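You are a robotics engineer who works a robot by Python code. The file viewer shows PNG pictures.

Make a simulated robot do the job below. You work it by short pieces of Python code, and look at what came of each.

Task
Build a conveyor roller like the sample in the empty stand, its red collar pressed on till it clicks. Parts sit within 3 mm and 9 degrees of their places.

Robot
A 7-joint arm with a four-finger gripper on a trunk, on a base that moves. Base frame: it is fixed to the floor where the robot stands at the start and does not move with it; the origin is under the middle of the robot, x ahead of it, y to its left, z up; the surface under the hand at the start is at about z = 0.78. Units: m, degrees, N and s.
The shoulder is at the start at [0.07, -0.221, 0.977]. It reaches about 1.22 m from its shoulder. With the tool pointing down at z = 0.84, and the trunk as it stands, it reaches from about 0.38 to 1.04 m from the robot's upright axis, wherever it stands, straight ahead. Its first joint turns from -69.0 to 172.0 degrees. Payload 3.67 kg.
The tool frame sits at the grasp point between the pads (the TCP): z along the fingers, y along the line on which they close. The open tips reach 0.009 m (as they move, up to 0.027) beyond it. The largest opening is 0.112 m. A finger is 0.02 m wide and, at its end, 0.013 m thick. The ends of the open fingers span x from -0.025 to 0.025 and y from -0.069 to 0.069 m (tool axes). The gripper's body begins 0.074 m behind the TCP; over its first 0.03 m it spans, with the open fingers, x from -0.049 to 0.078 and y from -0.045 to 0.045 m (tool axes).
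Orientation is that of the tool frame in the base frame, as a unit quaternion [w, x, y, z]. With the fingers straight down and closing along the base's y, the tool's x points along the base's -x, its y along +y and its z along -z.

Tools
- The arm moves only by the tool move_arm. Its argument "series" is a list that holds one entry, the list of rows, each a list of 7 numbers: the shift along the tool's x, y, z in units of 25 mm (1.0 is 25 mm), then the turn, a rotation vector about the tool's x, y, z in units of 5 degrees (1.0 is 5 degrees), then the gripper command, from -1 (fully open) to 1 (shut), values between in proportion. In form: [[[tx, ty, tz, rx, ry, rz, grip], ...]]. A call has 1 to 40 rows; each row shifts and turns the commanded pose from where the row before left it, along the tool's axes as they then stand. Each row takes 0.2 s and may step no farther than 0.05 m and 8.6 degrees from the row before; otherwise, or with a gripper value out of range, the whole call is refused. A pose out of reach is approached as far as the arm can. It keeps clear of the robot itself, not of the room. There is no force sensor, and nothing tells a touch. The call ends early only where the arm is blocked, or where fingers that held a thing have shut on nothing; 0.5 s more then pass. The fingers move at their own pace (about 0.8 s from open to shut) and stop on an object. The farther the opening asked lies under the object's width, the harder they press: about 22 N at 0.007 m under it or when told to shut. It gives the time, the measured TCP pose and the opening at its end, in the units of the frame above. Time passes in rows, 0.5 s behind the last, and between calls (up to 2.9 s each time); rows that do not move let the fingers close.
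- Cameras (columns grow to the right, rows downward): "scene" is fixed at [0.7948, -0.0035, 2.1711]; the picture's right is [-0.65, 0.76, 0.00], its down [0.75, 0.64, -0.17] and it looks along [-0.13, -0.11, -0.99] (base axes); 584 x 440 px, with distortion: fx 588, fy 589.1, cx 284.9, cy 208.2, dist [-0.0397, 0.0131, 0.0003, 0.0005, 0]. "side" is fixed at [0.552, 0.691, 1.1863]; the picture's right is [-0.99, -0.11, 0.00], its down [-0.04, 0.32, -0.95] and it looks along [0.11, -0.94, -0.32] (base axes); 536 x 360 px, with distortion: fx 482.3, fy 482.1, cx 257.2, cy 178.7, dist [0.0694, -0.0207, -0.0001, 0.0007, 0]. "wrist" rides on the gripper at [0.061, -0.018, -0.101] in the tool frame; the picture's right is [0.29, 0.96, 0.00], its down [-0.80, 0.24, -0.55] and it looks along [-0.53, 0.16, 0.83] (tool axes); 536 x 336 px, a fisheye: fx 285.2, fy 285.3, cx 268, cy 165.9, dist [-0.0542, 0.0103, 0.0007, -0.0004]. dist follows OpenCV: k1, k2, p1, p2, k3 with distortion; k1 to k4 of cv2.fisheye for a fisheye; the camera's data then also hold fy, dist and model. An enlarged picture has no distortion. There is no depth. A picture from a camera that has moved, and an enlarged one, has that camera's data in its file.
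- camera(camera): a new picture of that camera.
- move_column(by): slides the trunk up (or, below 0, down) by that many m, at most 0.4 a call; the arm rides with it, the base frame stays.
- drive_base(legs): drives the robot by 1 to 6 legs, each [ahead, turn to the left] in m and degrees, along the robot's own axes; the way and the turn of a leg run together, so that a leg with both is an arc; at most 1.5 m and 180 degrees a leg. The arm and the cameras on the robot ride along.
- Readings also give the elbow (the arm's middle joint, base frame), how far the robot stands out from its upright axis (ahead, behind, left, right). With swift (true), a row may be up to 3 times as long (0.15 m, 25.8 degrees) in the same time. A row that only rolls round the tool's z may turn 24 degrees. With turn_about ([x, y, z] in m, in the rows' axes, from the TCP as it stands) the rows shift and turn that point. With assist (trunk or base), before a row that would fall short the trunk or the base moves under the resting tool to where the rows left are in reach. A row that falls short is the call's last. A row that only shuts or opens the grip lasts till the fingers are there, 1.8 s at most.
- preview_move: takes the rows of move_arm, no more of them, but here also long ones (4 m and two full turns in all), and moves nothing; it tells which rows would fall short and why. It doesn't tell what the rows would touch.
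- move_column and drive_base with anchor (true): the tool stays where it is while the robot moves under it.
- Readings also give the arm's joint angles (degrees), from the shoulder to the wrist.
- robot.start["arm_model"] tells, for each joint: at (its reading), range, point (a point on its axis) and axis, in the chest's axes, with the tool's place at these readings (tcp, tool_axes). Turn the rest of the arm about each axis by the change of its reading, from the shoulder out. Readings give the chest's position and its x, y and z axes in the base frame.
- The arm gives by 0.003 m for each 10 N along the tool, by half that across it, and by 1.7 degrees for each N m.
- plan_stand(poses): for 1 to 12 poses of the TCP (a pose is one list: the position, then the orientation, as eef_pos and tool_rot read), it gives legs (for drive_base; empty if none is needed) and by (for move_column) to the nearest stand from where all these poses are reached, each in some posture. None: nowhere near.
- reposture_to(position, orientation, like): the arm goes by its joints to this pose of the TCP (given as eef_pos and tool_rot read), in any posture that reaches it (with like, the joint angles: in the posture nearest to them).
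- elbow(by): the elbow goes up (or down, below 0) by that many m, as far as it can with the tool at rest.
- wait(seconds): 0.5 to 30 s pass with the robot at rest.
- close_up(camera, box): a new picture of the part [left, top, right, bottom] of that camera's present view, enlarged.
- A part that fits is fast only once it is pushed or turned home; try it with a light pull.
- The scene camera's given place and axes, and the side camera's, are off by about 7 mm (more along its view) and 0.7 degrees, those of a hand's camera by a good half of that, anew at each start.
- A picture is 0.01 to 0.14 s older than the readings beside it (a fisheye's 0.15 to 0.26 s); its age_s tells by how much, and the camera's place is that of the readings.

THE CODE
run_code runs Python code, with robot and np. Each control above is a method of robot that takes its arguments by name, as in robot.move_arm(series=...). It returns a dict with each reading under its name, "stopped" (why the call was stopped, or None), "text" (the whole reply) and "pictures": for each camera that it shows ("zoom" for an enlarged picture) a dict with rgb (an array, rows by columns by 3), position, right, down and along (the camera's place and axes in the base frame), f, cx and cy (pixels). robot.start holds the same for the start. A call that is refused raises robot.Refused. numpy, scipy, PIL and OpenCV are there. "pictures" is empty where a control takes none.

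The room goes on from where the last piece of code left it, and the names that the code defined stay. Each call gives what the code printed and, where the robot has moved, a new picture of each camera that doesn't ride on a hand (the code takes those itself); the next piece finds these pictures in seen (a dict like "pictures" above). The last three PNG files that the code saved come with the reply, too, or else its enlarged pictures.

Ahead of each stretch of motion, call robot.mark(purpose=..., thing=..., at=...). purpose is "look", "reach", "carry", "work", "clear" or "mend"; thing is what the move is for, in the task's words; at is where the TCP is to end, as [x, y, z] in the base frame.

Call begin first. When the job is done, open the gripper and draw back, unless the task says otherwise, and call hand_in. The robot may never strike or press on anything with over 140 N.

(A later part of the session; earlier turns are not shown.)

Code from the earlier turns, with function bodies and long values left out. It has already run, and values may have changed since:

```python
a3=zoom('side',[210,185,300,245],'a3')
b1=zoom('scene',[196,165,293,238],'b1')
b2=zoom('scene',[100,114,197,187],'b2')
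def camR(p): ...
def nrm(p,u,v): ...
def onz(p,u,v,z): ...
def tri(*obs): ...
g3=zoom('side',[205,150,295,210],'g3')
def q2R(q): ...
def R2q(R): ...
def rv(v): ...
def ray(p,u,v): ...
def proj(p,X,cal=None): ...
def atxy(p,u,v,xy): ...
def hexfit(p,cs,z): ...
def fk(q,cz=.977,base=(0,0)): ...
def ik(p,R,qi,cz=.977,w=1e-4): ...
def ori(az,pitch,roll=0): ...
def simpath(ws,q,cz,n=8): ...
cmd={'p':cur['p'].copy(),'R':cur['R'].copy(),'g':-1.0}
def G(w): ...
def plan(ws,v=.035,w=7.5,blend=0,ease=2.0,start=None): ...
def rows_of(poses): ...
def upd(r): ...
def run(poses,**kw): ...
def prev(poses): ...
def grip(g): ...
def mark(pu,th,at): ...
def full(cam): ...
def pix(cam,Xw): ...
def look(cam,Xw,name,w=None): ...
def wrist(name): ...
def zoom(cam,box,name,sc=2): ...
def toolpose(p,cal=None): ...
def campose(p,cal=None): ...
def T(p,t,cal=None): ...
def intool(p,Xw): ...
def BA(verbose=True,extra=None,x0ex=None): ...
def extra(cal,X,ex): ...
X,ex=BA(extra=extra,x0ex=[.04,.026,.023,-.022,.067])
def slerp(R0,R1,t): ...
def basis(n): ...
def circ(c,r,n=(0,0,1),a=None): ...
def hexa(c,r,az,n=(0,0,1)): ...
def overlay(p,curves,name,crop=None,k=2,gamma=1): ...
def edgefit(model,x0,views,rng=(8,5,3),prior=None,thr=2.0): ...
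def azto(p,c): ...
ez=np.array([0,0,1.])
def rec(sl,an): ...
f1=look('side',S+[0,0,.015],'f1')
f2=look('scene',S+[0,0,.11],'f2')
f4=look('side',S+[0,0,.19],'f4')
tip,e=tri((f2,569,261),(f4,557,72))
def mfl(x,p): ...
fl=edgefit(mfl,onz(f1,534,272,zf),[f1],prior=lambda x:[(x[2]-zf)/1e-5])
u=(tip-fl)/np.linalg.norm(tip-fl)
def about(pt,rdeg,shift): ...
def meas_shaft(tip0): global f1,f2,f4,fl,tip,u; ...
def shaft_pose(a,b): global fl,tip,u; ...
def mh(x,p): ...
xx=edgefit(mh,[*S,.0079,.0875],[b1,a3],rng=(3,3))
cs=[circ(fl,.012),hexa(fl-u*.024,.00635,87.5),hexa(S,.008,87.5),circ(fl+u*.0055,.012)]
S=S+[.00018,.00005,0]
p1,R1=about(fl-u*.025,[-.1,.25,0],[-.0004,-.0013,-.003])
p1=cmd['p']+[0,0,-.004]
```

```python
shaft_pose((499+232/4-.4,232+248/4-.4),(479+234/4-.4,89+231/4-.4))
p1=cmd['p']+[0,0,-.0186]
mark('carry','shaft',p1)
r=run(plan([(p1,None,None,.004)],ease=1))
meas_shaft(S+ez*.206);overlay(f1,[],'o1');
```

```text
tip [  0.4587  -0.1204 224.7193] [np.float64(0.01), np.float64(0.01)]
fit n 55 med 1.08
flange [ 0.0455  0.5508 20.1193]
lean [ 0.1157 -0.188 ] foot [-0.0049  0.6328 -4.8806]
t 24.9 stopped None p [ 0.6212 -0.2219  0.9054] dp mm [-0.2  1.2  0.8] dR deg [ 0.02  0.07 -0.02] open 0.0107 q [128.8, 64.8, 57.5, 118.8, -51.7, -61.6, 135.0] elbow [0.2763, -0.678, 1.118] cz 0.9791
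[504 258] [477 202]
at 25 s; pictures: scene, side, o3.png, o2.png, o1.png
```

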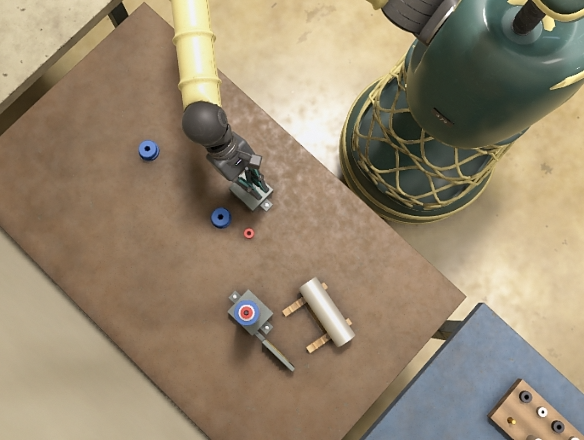

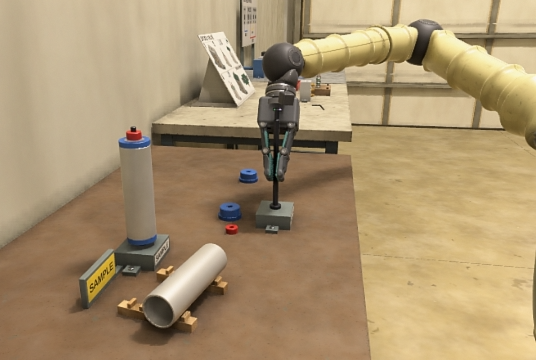

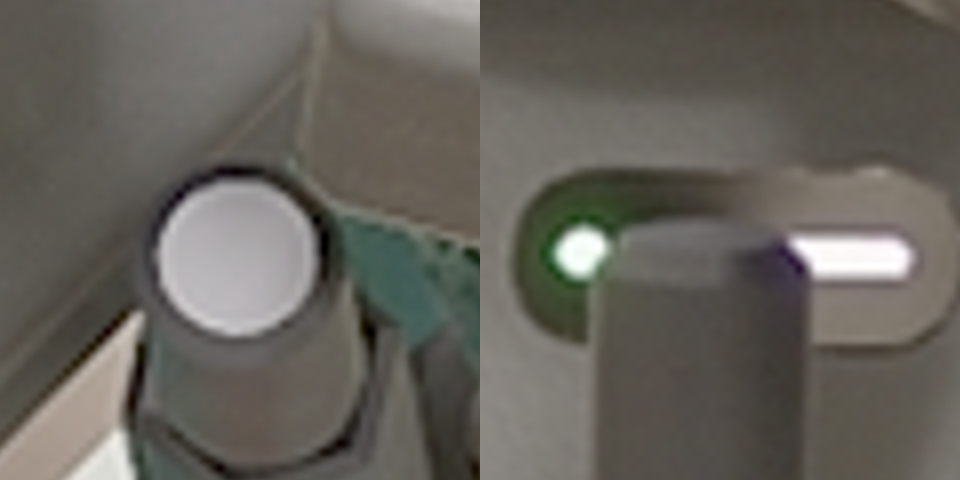

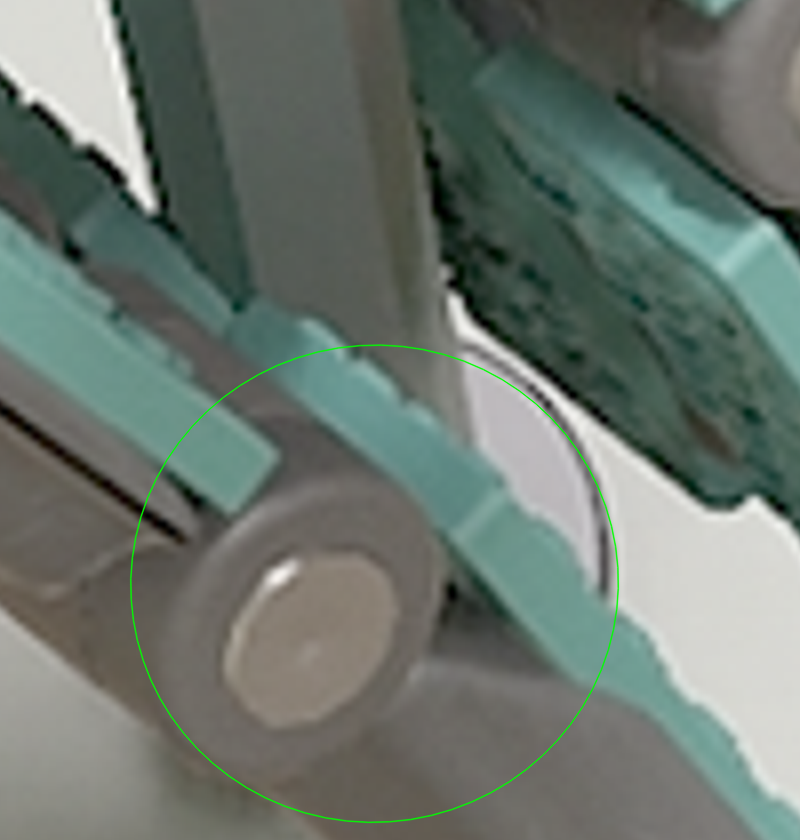

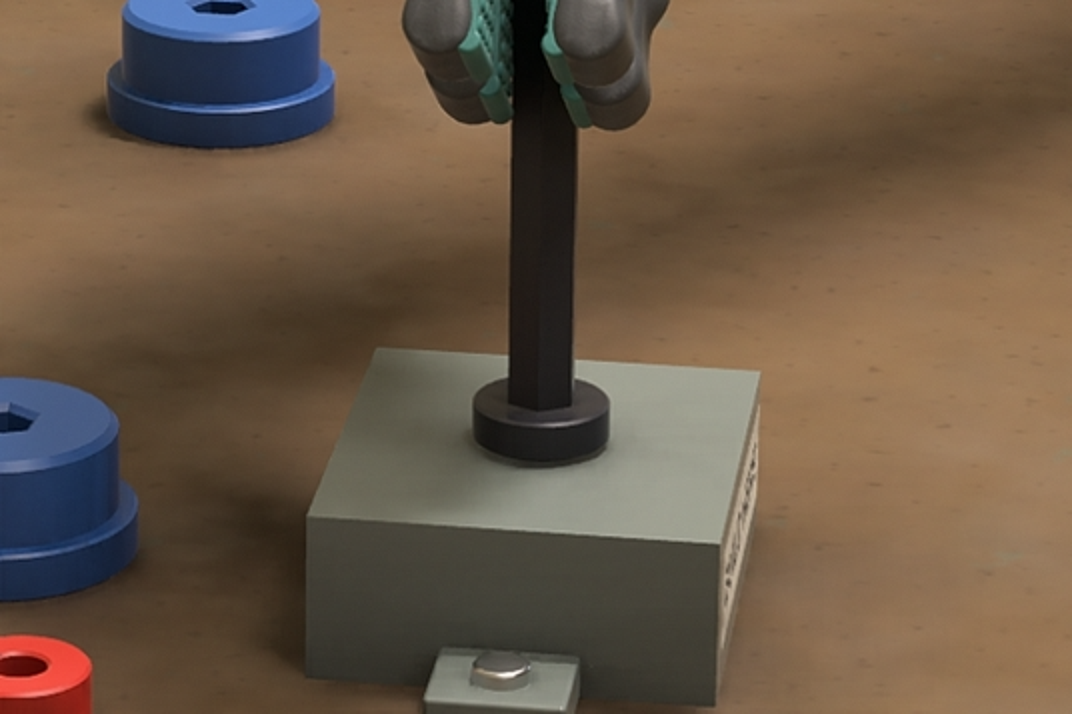

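```python
shaft_pose((504+238/4-.4,258+258/4-.4),(477+224/4-.4,202+226/4-.4))
xx=edgefit(mh,[*X['cap1'],.0079,.021],[b1,a3],rng=(3,3));print('cap1',xx);C1=xx[:3];az1=xx[4]*1000;print(az1)
xx=edgefit(mh,[*X['cap2'],.0079,-.0035],[b2,g3],rng=(3,3));print('cap2',xx);C2=xx[:3];az2=xx[4]*1000;print(az2)
ZT=S[2]-.030
Rg=ori(85,35);h=np.array([np.cos(np.radians(85)),np.sin(np.radians(85)),0])
pg=np.array([C1[0],C1[1],ZT+.0105])+h*.003-Rg@[-.025,0,.0268];print(pg)
mark('clear','shaft',cmd['p']+[0,-.07,0])
P1=[(cmd['p'],cmd['R'],G(.03))]
st=dict(cmd);st['g']=G(.03)
P=P1+plan([(cmd['p']+[0,-.075,0],slerp(cmd['R'],Rg,.25),G(.035),.025),(pg-h*.035+ez*.045,Rg,G(.059)),(pg,None,None,.015)],blend=2,v=.03,start=st)
r=prev(P)
if 'every row is in reach' in r['text']:
    run(P[:5]);mark('reach','lower blue cap',pg);r=run(P[5:])
    k1=look('side',C1+[0,0,.01],'k1');k2=look('scene',C1,'k2');f1=look('side',S+[0,0,.015],None);f4=look('side',S+[0,0,.19],'f4');f2=look('scene',S+[0,0,.11],None)
```

```text
tip [  0.7477   0.3756 206.7019] [np.float64(0.08), np.float64(0.08)]
fit n 53 med 0.86
flange [0.0775 0.8831 2.1019]
lean [ 0.1877 -0.1421] foot [ -0.0044   0.9451 -22.8978]
fit n 96 med 0.31
cap1 [ 0.718  -0.2435  0.805   0.008   0.0237]
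23.674247613110634
fit n 87 med 0.33
cap2 [ 0.7105 -0.4875  0.8049  0.008  -0.0036]
-3.5633241181720017
[ 0.7176 -0.2481  0.8262]
14 every row is in reach
t 26.6 stopped None p [ 0.626  -0.288   0.9043] dp mm [ 0.7 -0.3  1.1] dR deg [-0.14  0.14  0.15] open 0.0352 q [128.9, 71.9, 56.4, 115.6, -47.8, -64.3, 126.0] elbow [0.2323, -0.7074, 1.0825] cz 0.9791
t 28.8 stopped None p [ 0.7175 -0.2475  0.826 ] dp mm [-0.1  0.6 -0.2] dR deg [ 0.16  0.01 -0.29] open 0.0577 q [111.5, 65.6, 59.9, 105.5, -30.3, -48.8, 105.6] elbow [0.3047, -0.6841, 1.0508] cz 0.9767
at 29 s; pictures: scene, side, k1.png, k2.png, f4.png
```

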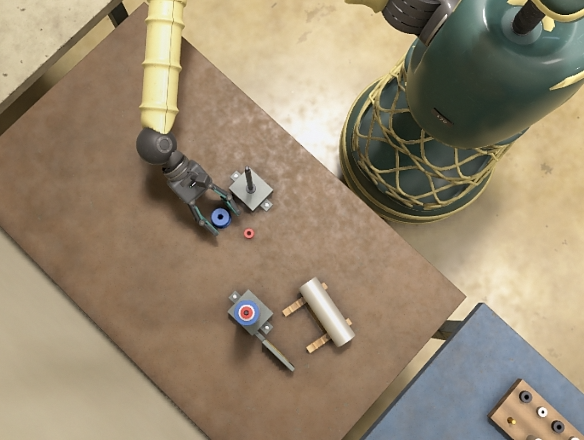

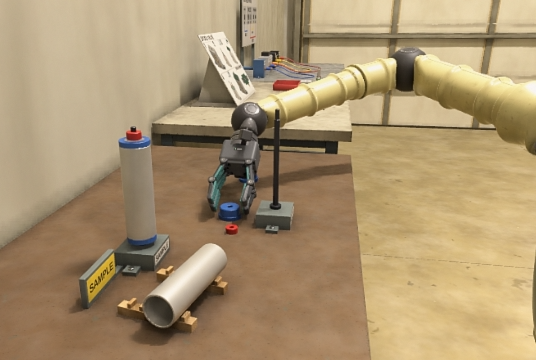

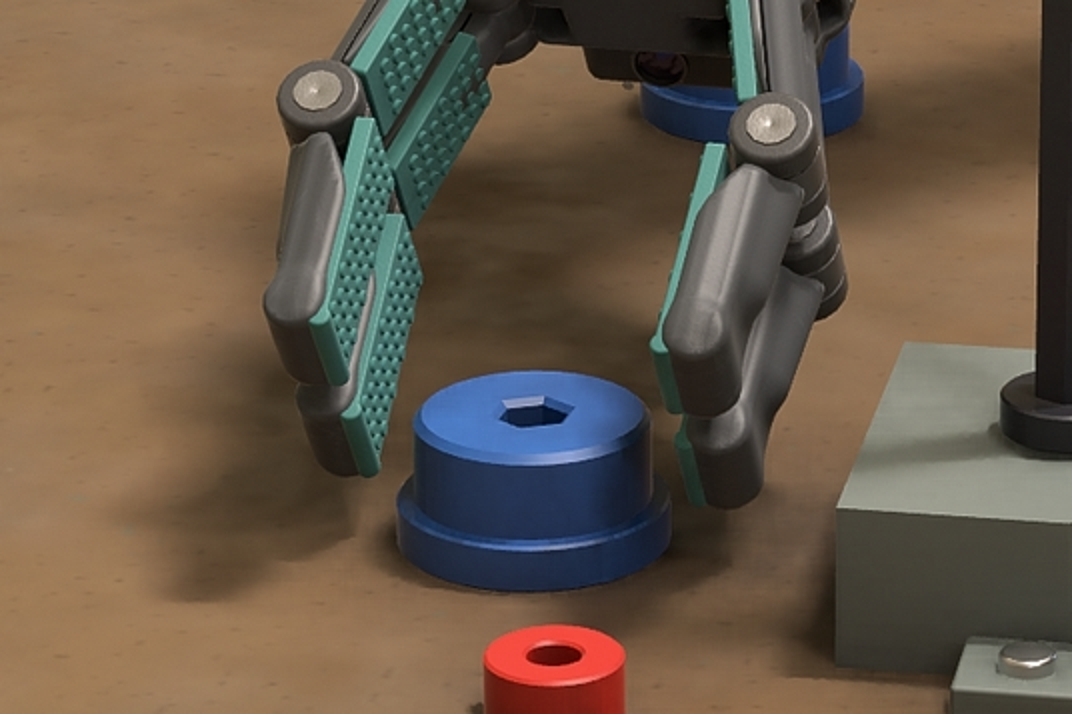

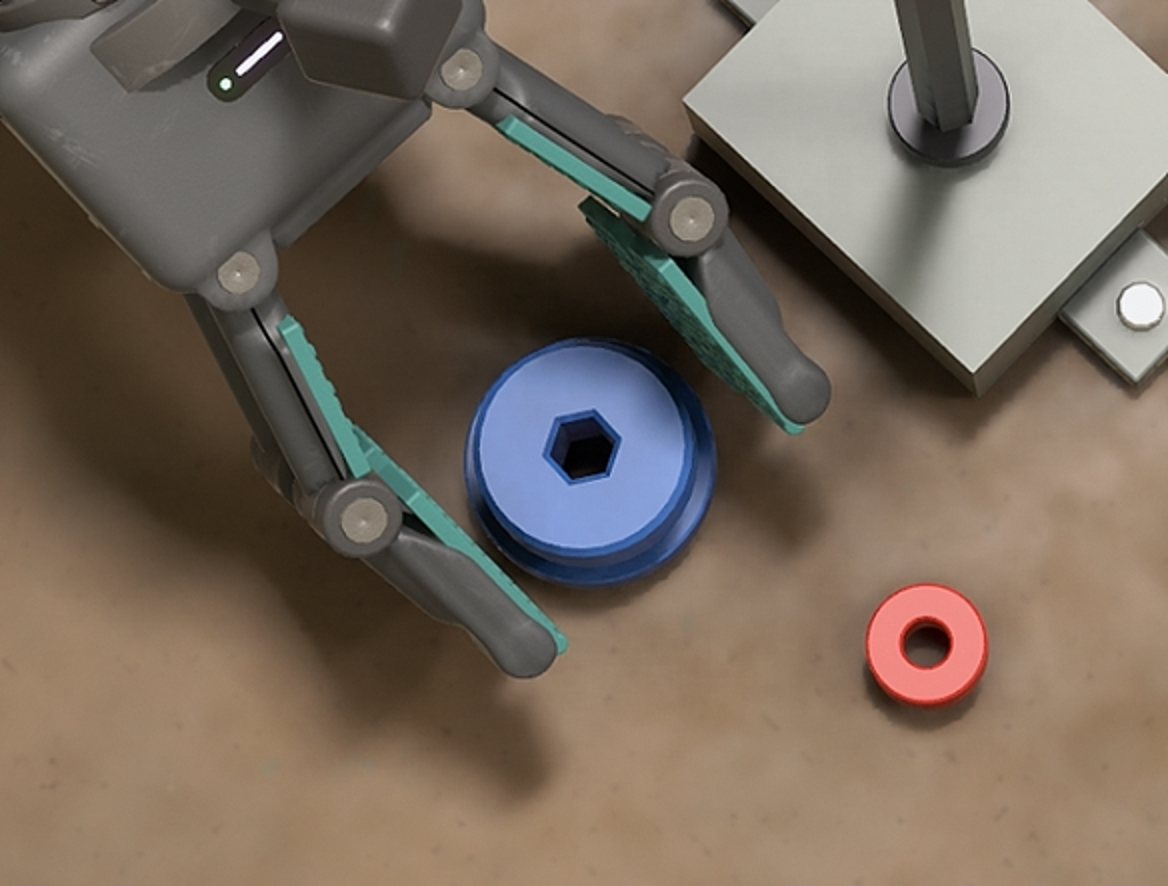

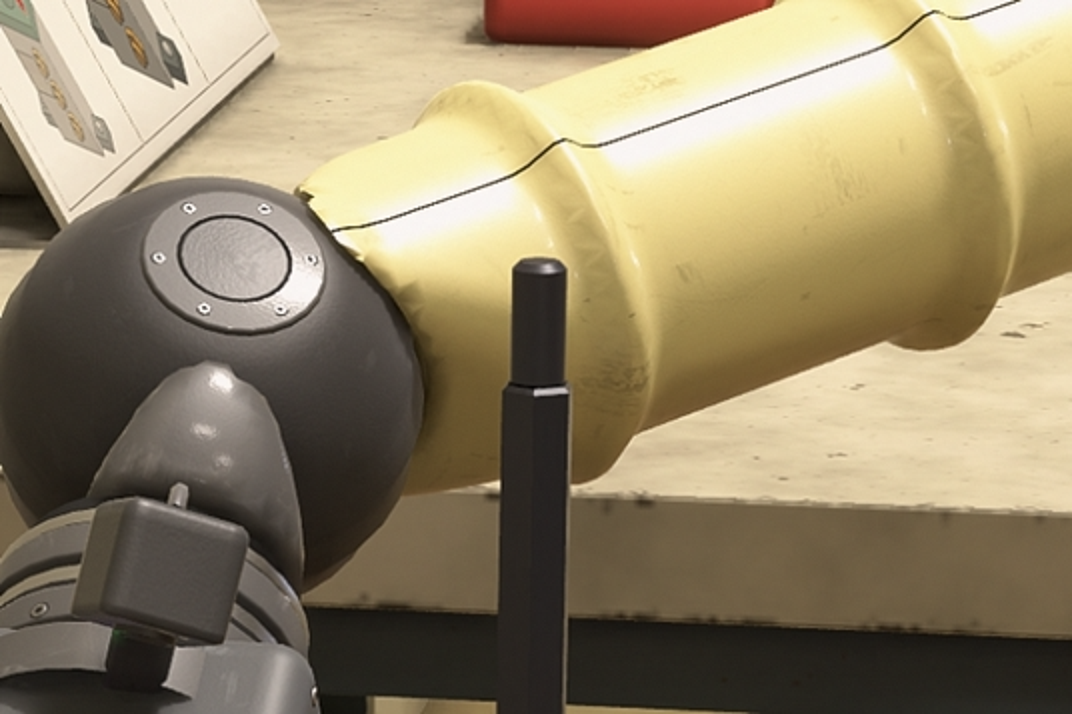

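```python
pa=tri((k1,316,90),(k2,363,519))[0];pb=tri((k1,770,123),(k2,691,218))[0];print(intool(k1,pa),intool(k1,pb))
off=(pa+pb)/2-cmd['p']-cmd['R']@[.0262,0,-.0218];print('offset',off*1000)
print('corner',((pa+pb)/2+cmd['R']@[-.0512,0,.0478]-[C1[0],C1[1],ZT])*1000)
def mcap(x,p):
    a=azto(p,C1);c=np.array([C1[0],C1[1],0]);rs,rf,z0,z1,z2,rt=x
    if p['cam']=='side':
        L=[circ(c+ez*z0,rf,ez,a+np.arange(-88,89,4))]
        for s in(90,-90):
            L.append(np.linspace(circ(c+ez*(ZT+.014),rs,ez,[a+s])[0],circ(c+ez*(ZT+.022),rs,ez,[a+s])[0],10))
            L.append(np.linspace(circ(c+ez*(ZT+.002),rf,ez,[a+s])[0],circ(c+ez*(ZT+.006),rf,ez,[a+s])[0],10))
        return L
    return [circ(C1,rt,ez,np.arange(0,360,6))]
xx=edgefit(mcap,[.0215,.025,ZT+.0005,0,0,.02],[k1,k2],rng=(5,3));print(xx,xx[2]-ZT,C1[2]-ZT)
print('tube ID/OD px',(868-526)/(891-503))
def mtip(x,p):
    if p['cam']=='scene': return [circ(x,.0033,ez,np.arange(0,360,10))]
    a=azto(p,x);return [circ(x,.0033,ez,a+np.arange(120,241,10))]+[np.linspace(circ(x-ez*.003,.0045,ez,[a+s])[0],circ(x-ez*.012,.0045,ez,[a+s])[0],10) for s in(90,-90)]
TIP=edgefit(mtip,S+ez*.205,[f2,f4]);print('tip',(TIP-S)*1000)
overlay(k2,[hexa(C1,.008,az1),hexa(C1-ez*.0013,.00635,az1)],'o3',(520,385,645,510),7,.6);
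overlay(f2,[circ(TIP,.0033),hexa(TIP-ez*.0215,.00635,87.6)],'o2',(500,260,640,400),6,.6);
```

```text
[ 0.0259  0.0416 -0.0232] [ 0.026  -0.0422 -0.0231]
offset [-0.5385 -0.7134  0.3642]
corner [-0.3342  1.6223 11.3231]
fit n 143 med 0.74
[0.0215 0.0248 0.7803 0.     0.     0.02  ] 0.0004888683707134911 0.025156385220969968
tube ID/OD px 0.8814432989690721
fit n 69 med 0.45
tip [ -0.4159  -0.0325 206.245 ]
at 29 s; pictures: o3.png, o2.png
```

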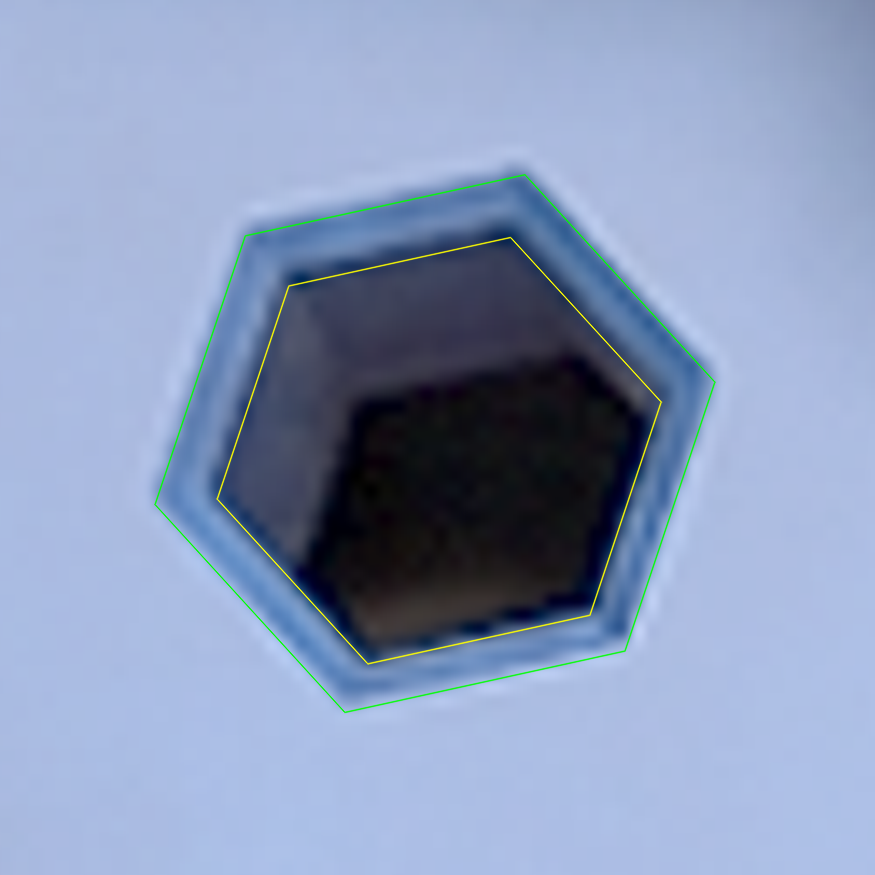

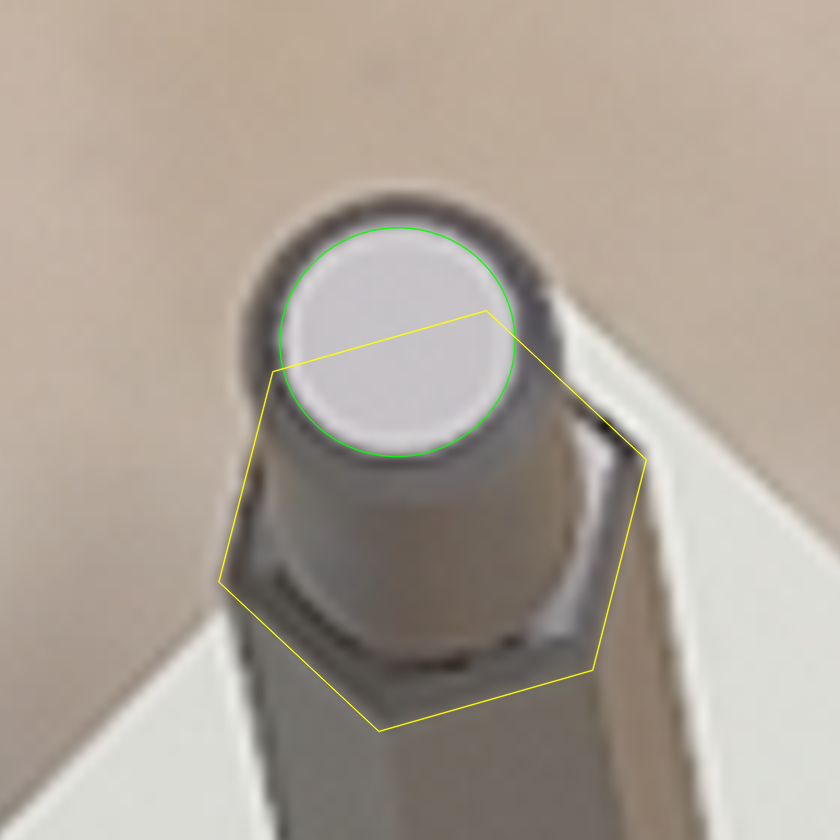

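```python
r=grip(1.0)
k1=look('side',C1+[0,0,.01],None);k2=look('scene',C1,None)
xx=edgefit(mh,[*C1,.008,az1/1000],[k1,k2],rng=(5,3,3));print((xx[:3]-C1)*1000,xx[3:]*1000)
if .040<r['opening']<.045:
    ct=cmd['R'].T@(xx[:3]-cmd['p']);Rp=rv(ez*np.radians(27.65-xx[4]*1000))@cmd['R']
    pp=TIP+ez*(.025+.004)-Rp@ct
    P=plan([(cmd['p']+[0,0,.06],None),(pp+[.065,0,.02],Rp),(pp+[0,0,.02],None,None,.025),(pp,None,None,.012)],blend=1.5,v=.04)
    r=prev(P)
    if 'every row is in reach' in r['text']:
        mark('carry','lower blue cap',pp-ez*.2);r=run(P)
        k1=look('side',TIP+[0,0,.015],'k1');k2=look('scene',TIP+[0,0,.02],'k2');k3=look('wrist',TIP+[0,0,.015],'k3',150)
```

```text
t 30.0 stopped None p [ 0.7175 -0.2489  0.826 ] dp mm [-0.1 -0.8 -0.2] dR deg [ 0.35  0.18 -0.29] open 0.0427 q [111.6, 65.7, 59.9, 105.5, -30.1, -49.0, 105.6] elbow [0.3047, -0.6841, 1.0508] cz 0.9768
fit n 93 med 0.28
[-1.0145 -0.6545 -0.0596] [ 7.9953 23.8759]
13 every row is in reach
t 32.9 stopped None p [ 0.6203 -0.2386  1.0643] dp mm [-0.7 -1.6 -2. ] dR deg [-0.06  0.09 -0.01] open 0.0427 q [131.6, 70.2, 65.8, 112.2, -28.8, -63.4, 124.7] elbow [0.2329, -0.7013, 1.1023] cz 0.9768
at 33 s; pictures: scene, side, k1.png, k2.png, k3.png
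```

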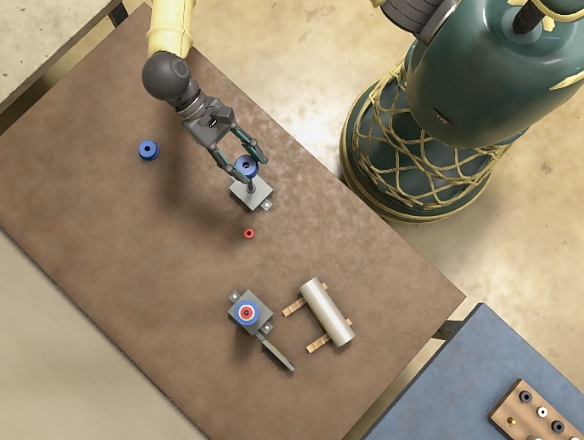

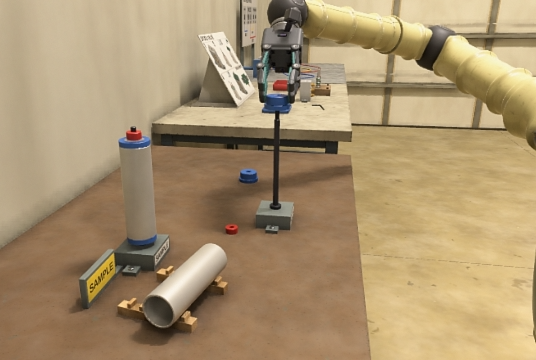

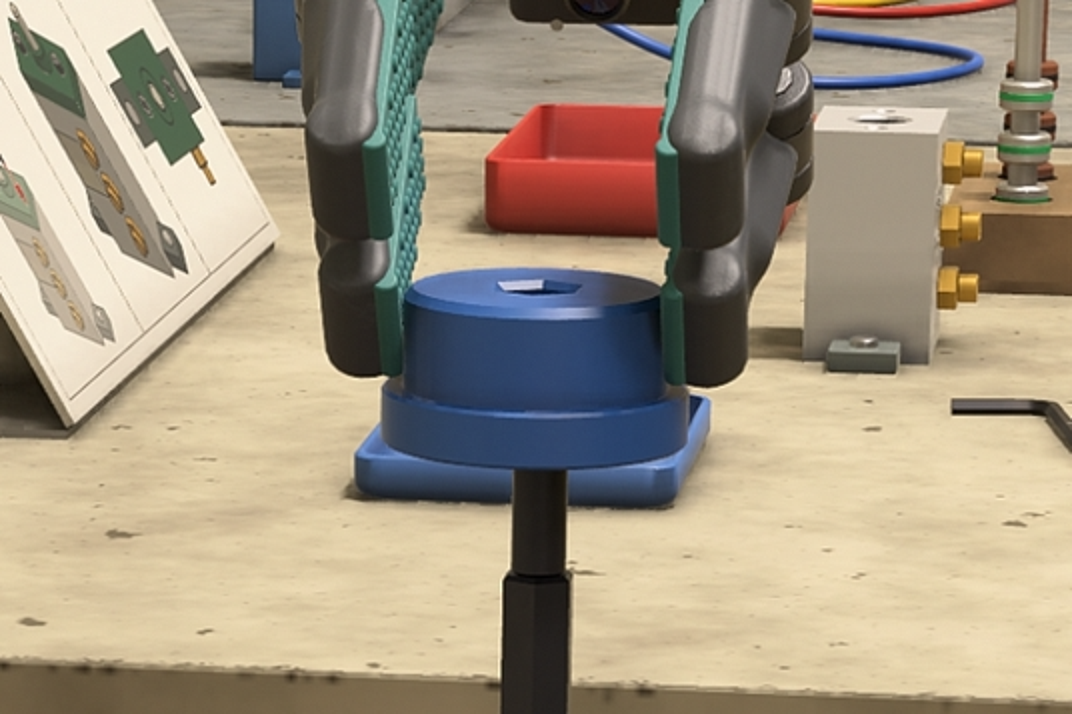

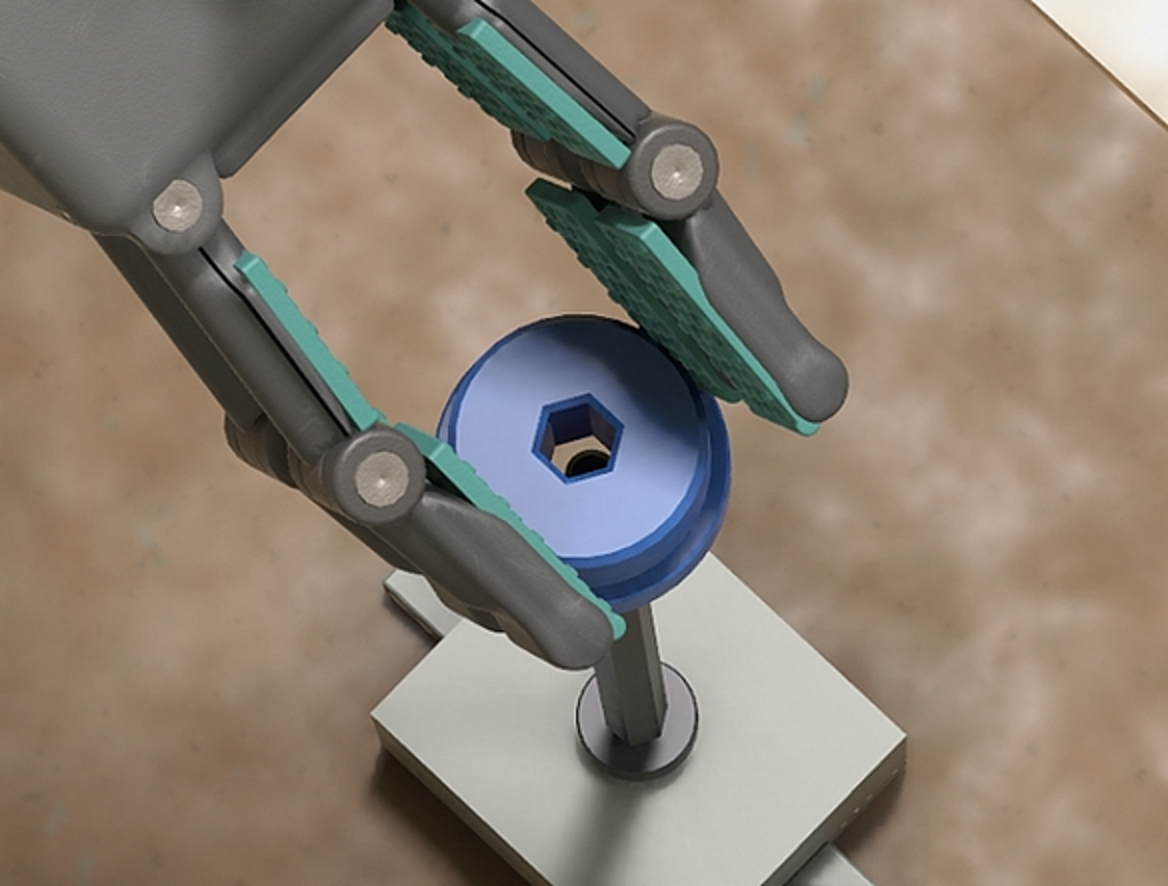

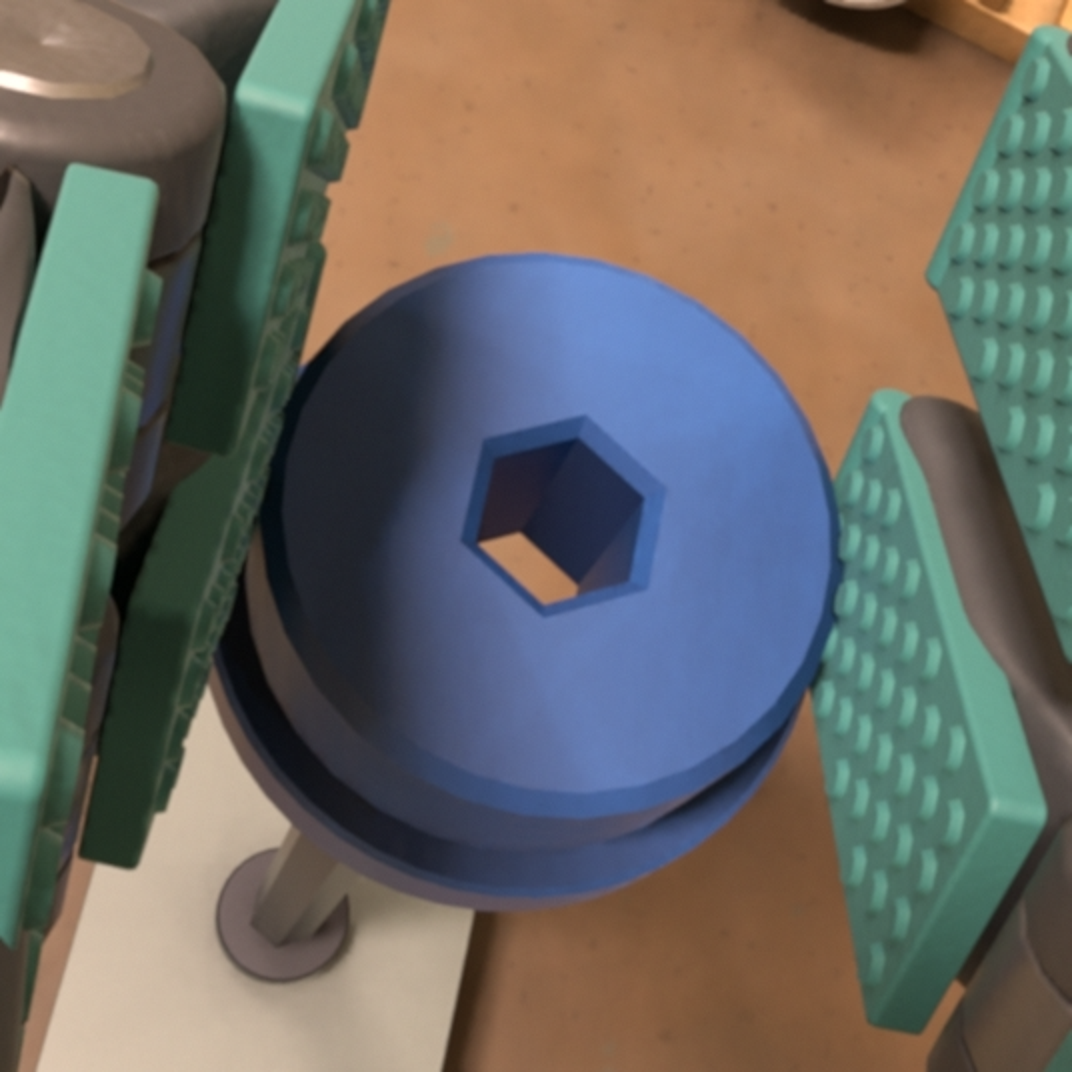

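```python
def nvec(x): 
    n=np.array([x[3]*10,x[4]*10,1.]);return n/np.linalg.norm(n)
def hexedges(c,r,az,n):
    H=hexa(c,r,az,n);return [np.linspace(H[i],H[i+1],14)[2:-2] for i in range(6)]
def mcapup(x,p):
    c=x[:3];n=nvec(x);a=azto(p,TIP)
    if p['cam']=='scene':
        return hexedges(c,.008,x[5]*1000,n)+[circ(c,.020,n,np.arange(50,140,3)),circ(c,.020,n,np.arange(230,310,3)),circ(c-n*.0246,.0249,n,np.arange(60,125,2))]
    return [circ(c,.020,n,a+180+np.arange(-55,56,3)),circ(c-n*.0246,.0248,n,a+np.arange(-80,81,3))]
def capfit(c0,az0=27.65,model=None):
    x=edgefit(model or mcapup,[*c0,0,0,az0/1000],[k1,k2],rng=(8,5,3,3));n=nvec(x)
    print('top',((x[:3]-TIP)*1000).round(2),'bottom',((x[:3]-n*.025-TIP)*1000).round(2),'tilt',np.degrees(n[:2]).round(2),'az',x[5]*1000);return x
xc=capfit(tri((k1,540,287),(k2,578,438))[0])
overlay(k1,mcapup(xc,k1),'o1',(360,230,720,500),3);overlay(k2,mcapup(xc,k2),'o2',(420,290,760,640),3);
```

```text
fit n 237 med 0.24
top [ 0.94 -0.42 26.19] bottom [ 1.07 -0.64  1.2 ] tilt [-0.28  0.5 ] az 27.75773372546391
at 33 s; pictures: o1.png, o2.png
```

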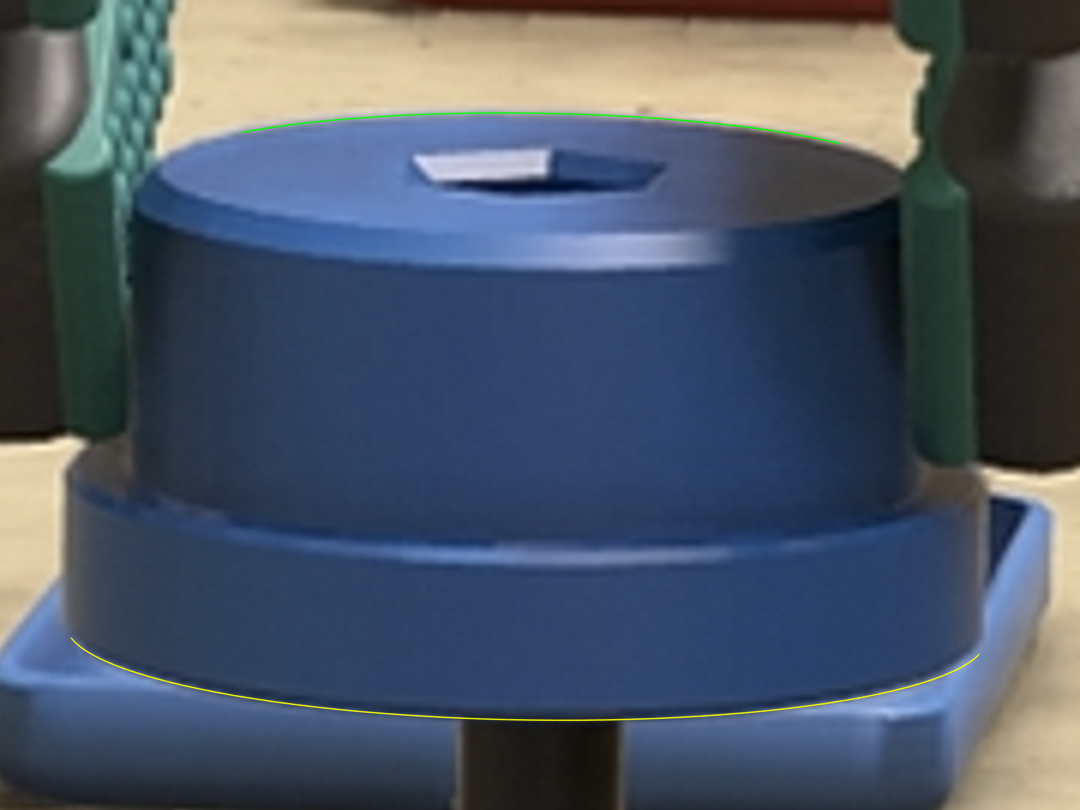

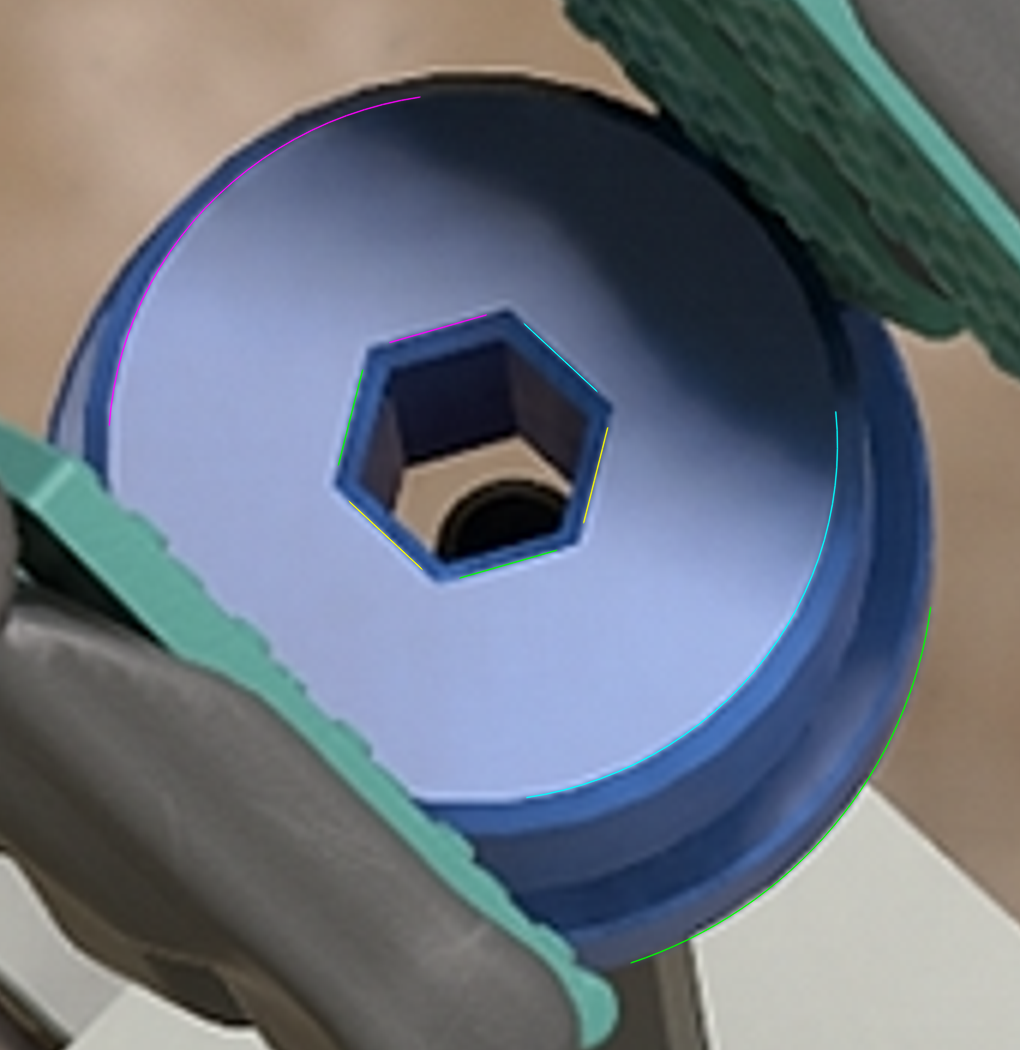

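```python
p1,R1=about(xc[:3],[.25,.15,0],[-.0009,.0005,-.0015])
r=run(plan([(p1,R1,None,.002),(p1-ez*.0195,None,None,.006)],ease=1))
k1=look('side',TIP+[0,0,-.005],'k1');k2=look('scene',TIP+[0,0,.0],'k2')
xc=capfit(TIP+ez*.0052)
overlay(k1,mcapup(xc,k1),'k1');overlay(k2,mcapup(xc,k2),'k2',(420,270,760,620),3);
```

```text
t 34.7 stopped None p [ 0.62   -0.2364  1.046 ] dp mm [-0.2  0.2  0.7] dR deg [ 0.06  0.16 -0.07] open 0.0427 q [130.7, 70.7, 64.9, 113.2, -29.0, -62.1, 123.7] elbow [0.2343, -0.7014, 1.1003] cz 0.9768
fit n 199 med 0.29
top [-0.53  0.45  5.09] bottom [ -0.67   0.33 -19.91] tilt [0.32 0.27] az 27.414191978632818
at 35 s; pictures: scene, side, k1.png, k2.png
```

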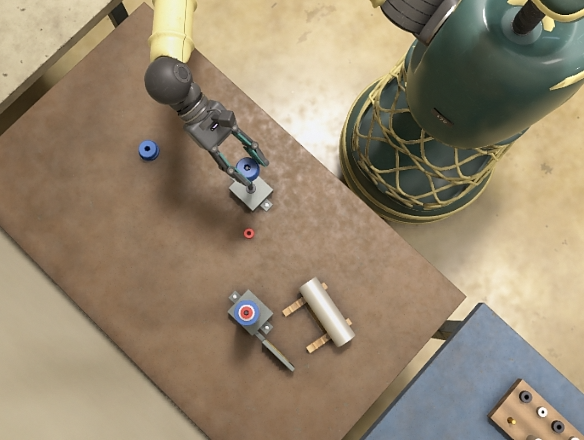

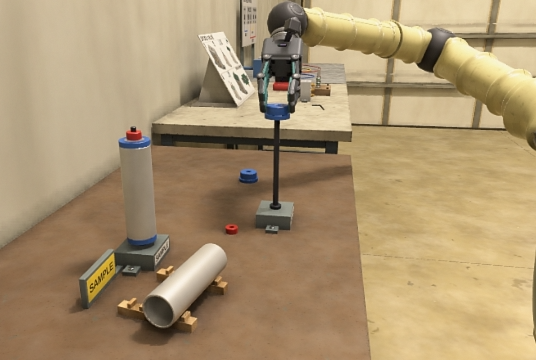

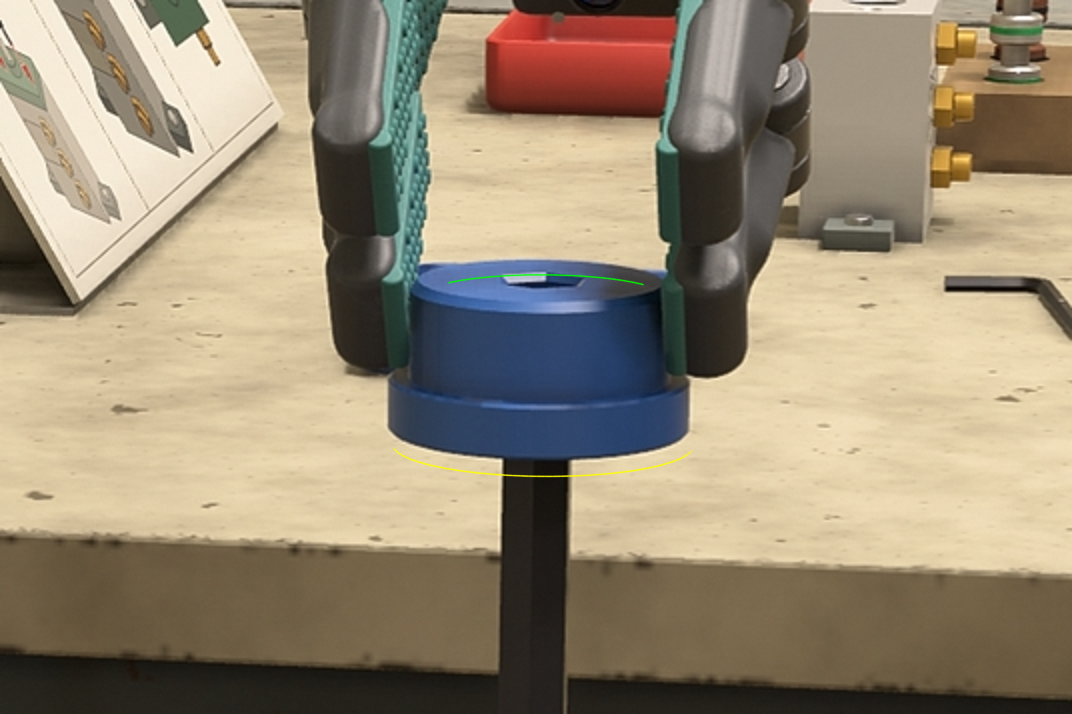

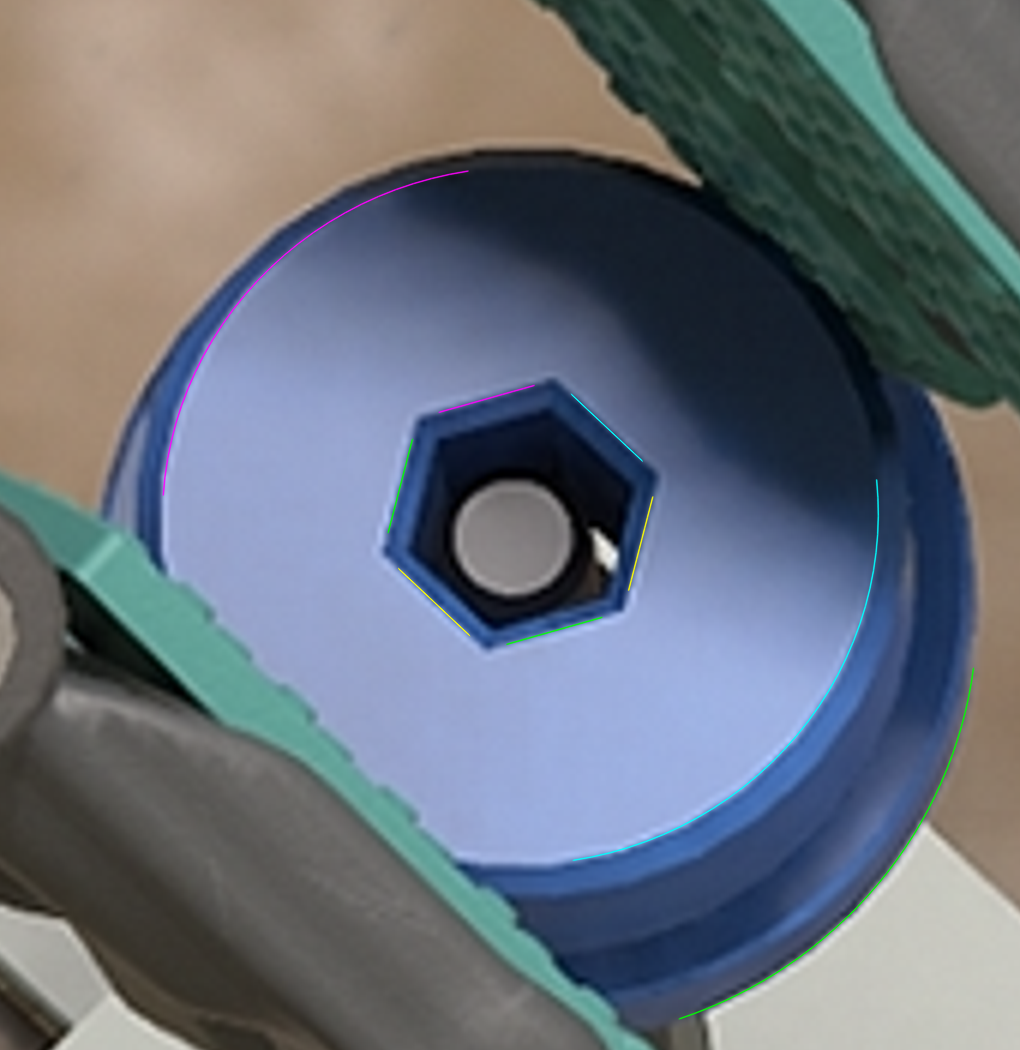

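```python
xc=capfit(tri((k1,544,281),(k2,420+522/3,270+514/3))[0])
def mt2(x,p): return [circ([x[0],x[1],TIP[2]],.0033,ez,np.arange(0,360,10))]
print('tip now',(edgefit(mt2,TIP[:2],[k2],rng=(5,3))-TIP[:2])*1000)
```

```text
fit n 237 med 0.25
top [-0.1   0.94  7.8 ] bottom [ -0.12   0.91 -17.2 ] tilt [0.04 0.07] az 27.467795398893397
fit n 36 med 0.03
tip now [-0.0476  0.0015]
at 35 s; pictures: none, as the robot has not moved
```

```python
p1=cmd['p']+[.0001,-.0008,-.002]
r=run(plan([(p1,None,None,.002),(p1-ez*.007,None,None,.002)],ease=1))
k1=look('side',TIP+[0,0,-.005],'k1');k2=look('scene',TIP+[0,0,.0],'k2')
xc=capfit(TIP-ez*.001)
print('tip now',(edgefit(mt2,TIP[:2],[k2],rng=(5,3))-TIP[:2])*1000)
overlay(k1,mcapup(xc,k1),'k1');overlay(k2,mcapup(xc,k2),'k2',(420,270,760,620),3);
```

```text
t 36.1 stopped None p [ 0.6195 -0.2381  1.0355] dp mm [-0.8 -0.7 -0.8] dR deg [0.06 0.3  0.  ] open 0.0427 q [130.3, 71.0, 64.3, 113.6, -29.3, -61.5, 123.0] elbow [0.2316, -0.6999, 1.0964] cz 0.9768
fit n 229 med 0.26
top [-0.16  0.45 -2.3 ] bottom [ -0.16   0.38 -27.3 ] tilt [-0.    0.15] az 27.728831860992898
fit n 36 med 0.24
tip now [-0.1091  0.3217]
at 36 s; pictures: scene, side, k1.png, k2.png
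```

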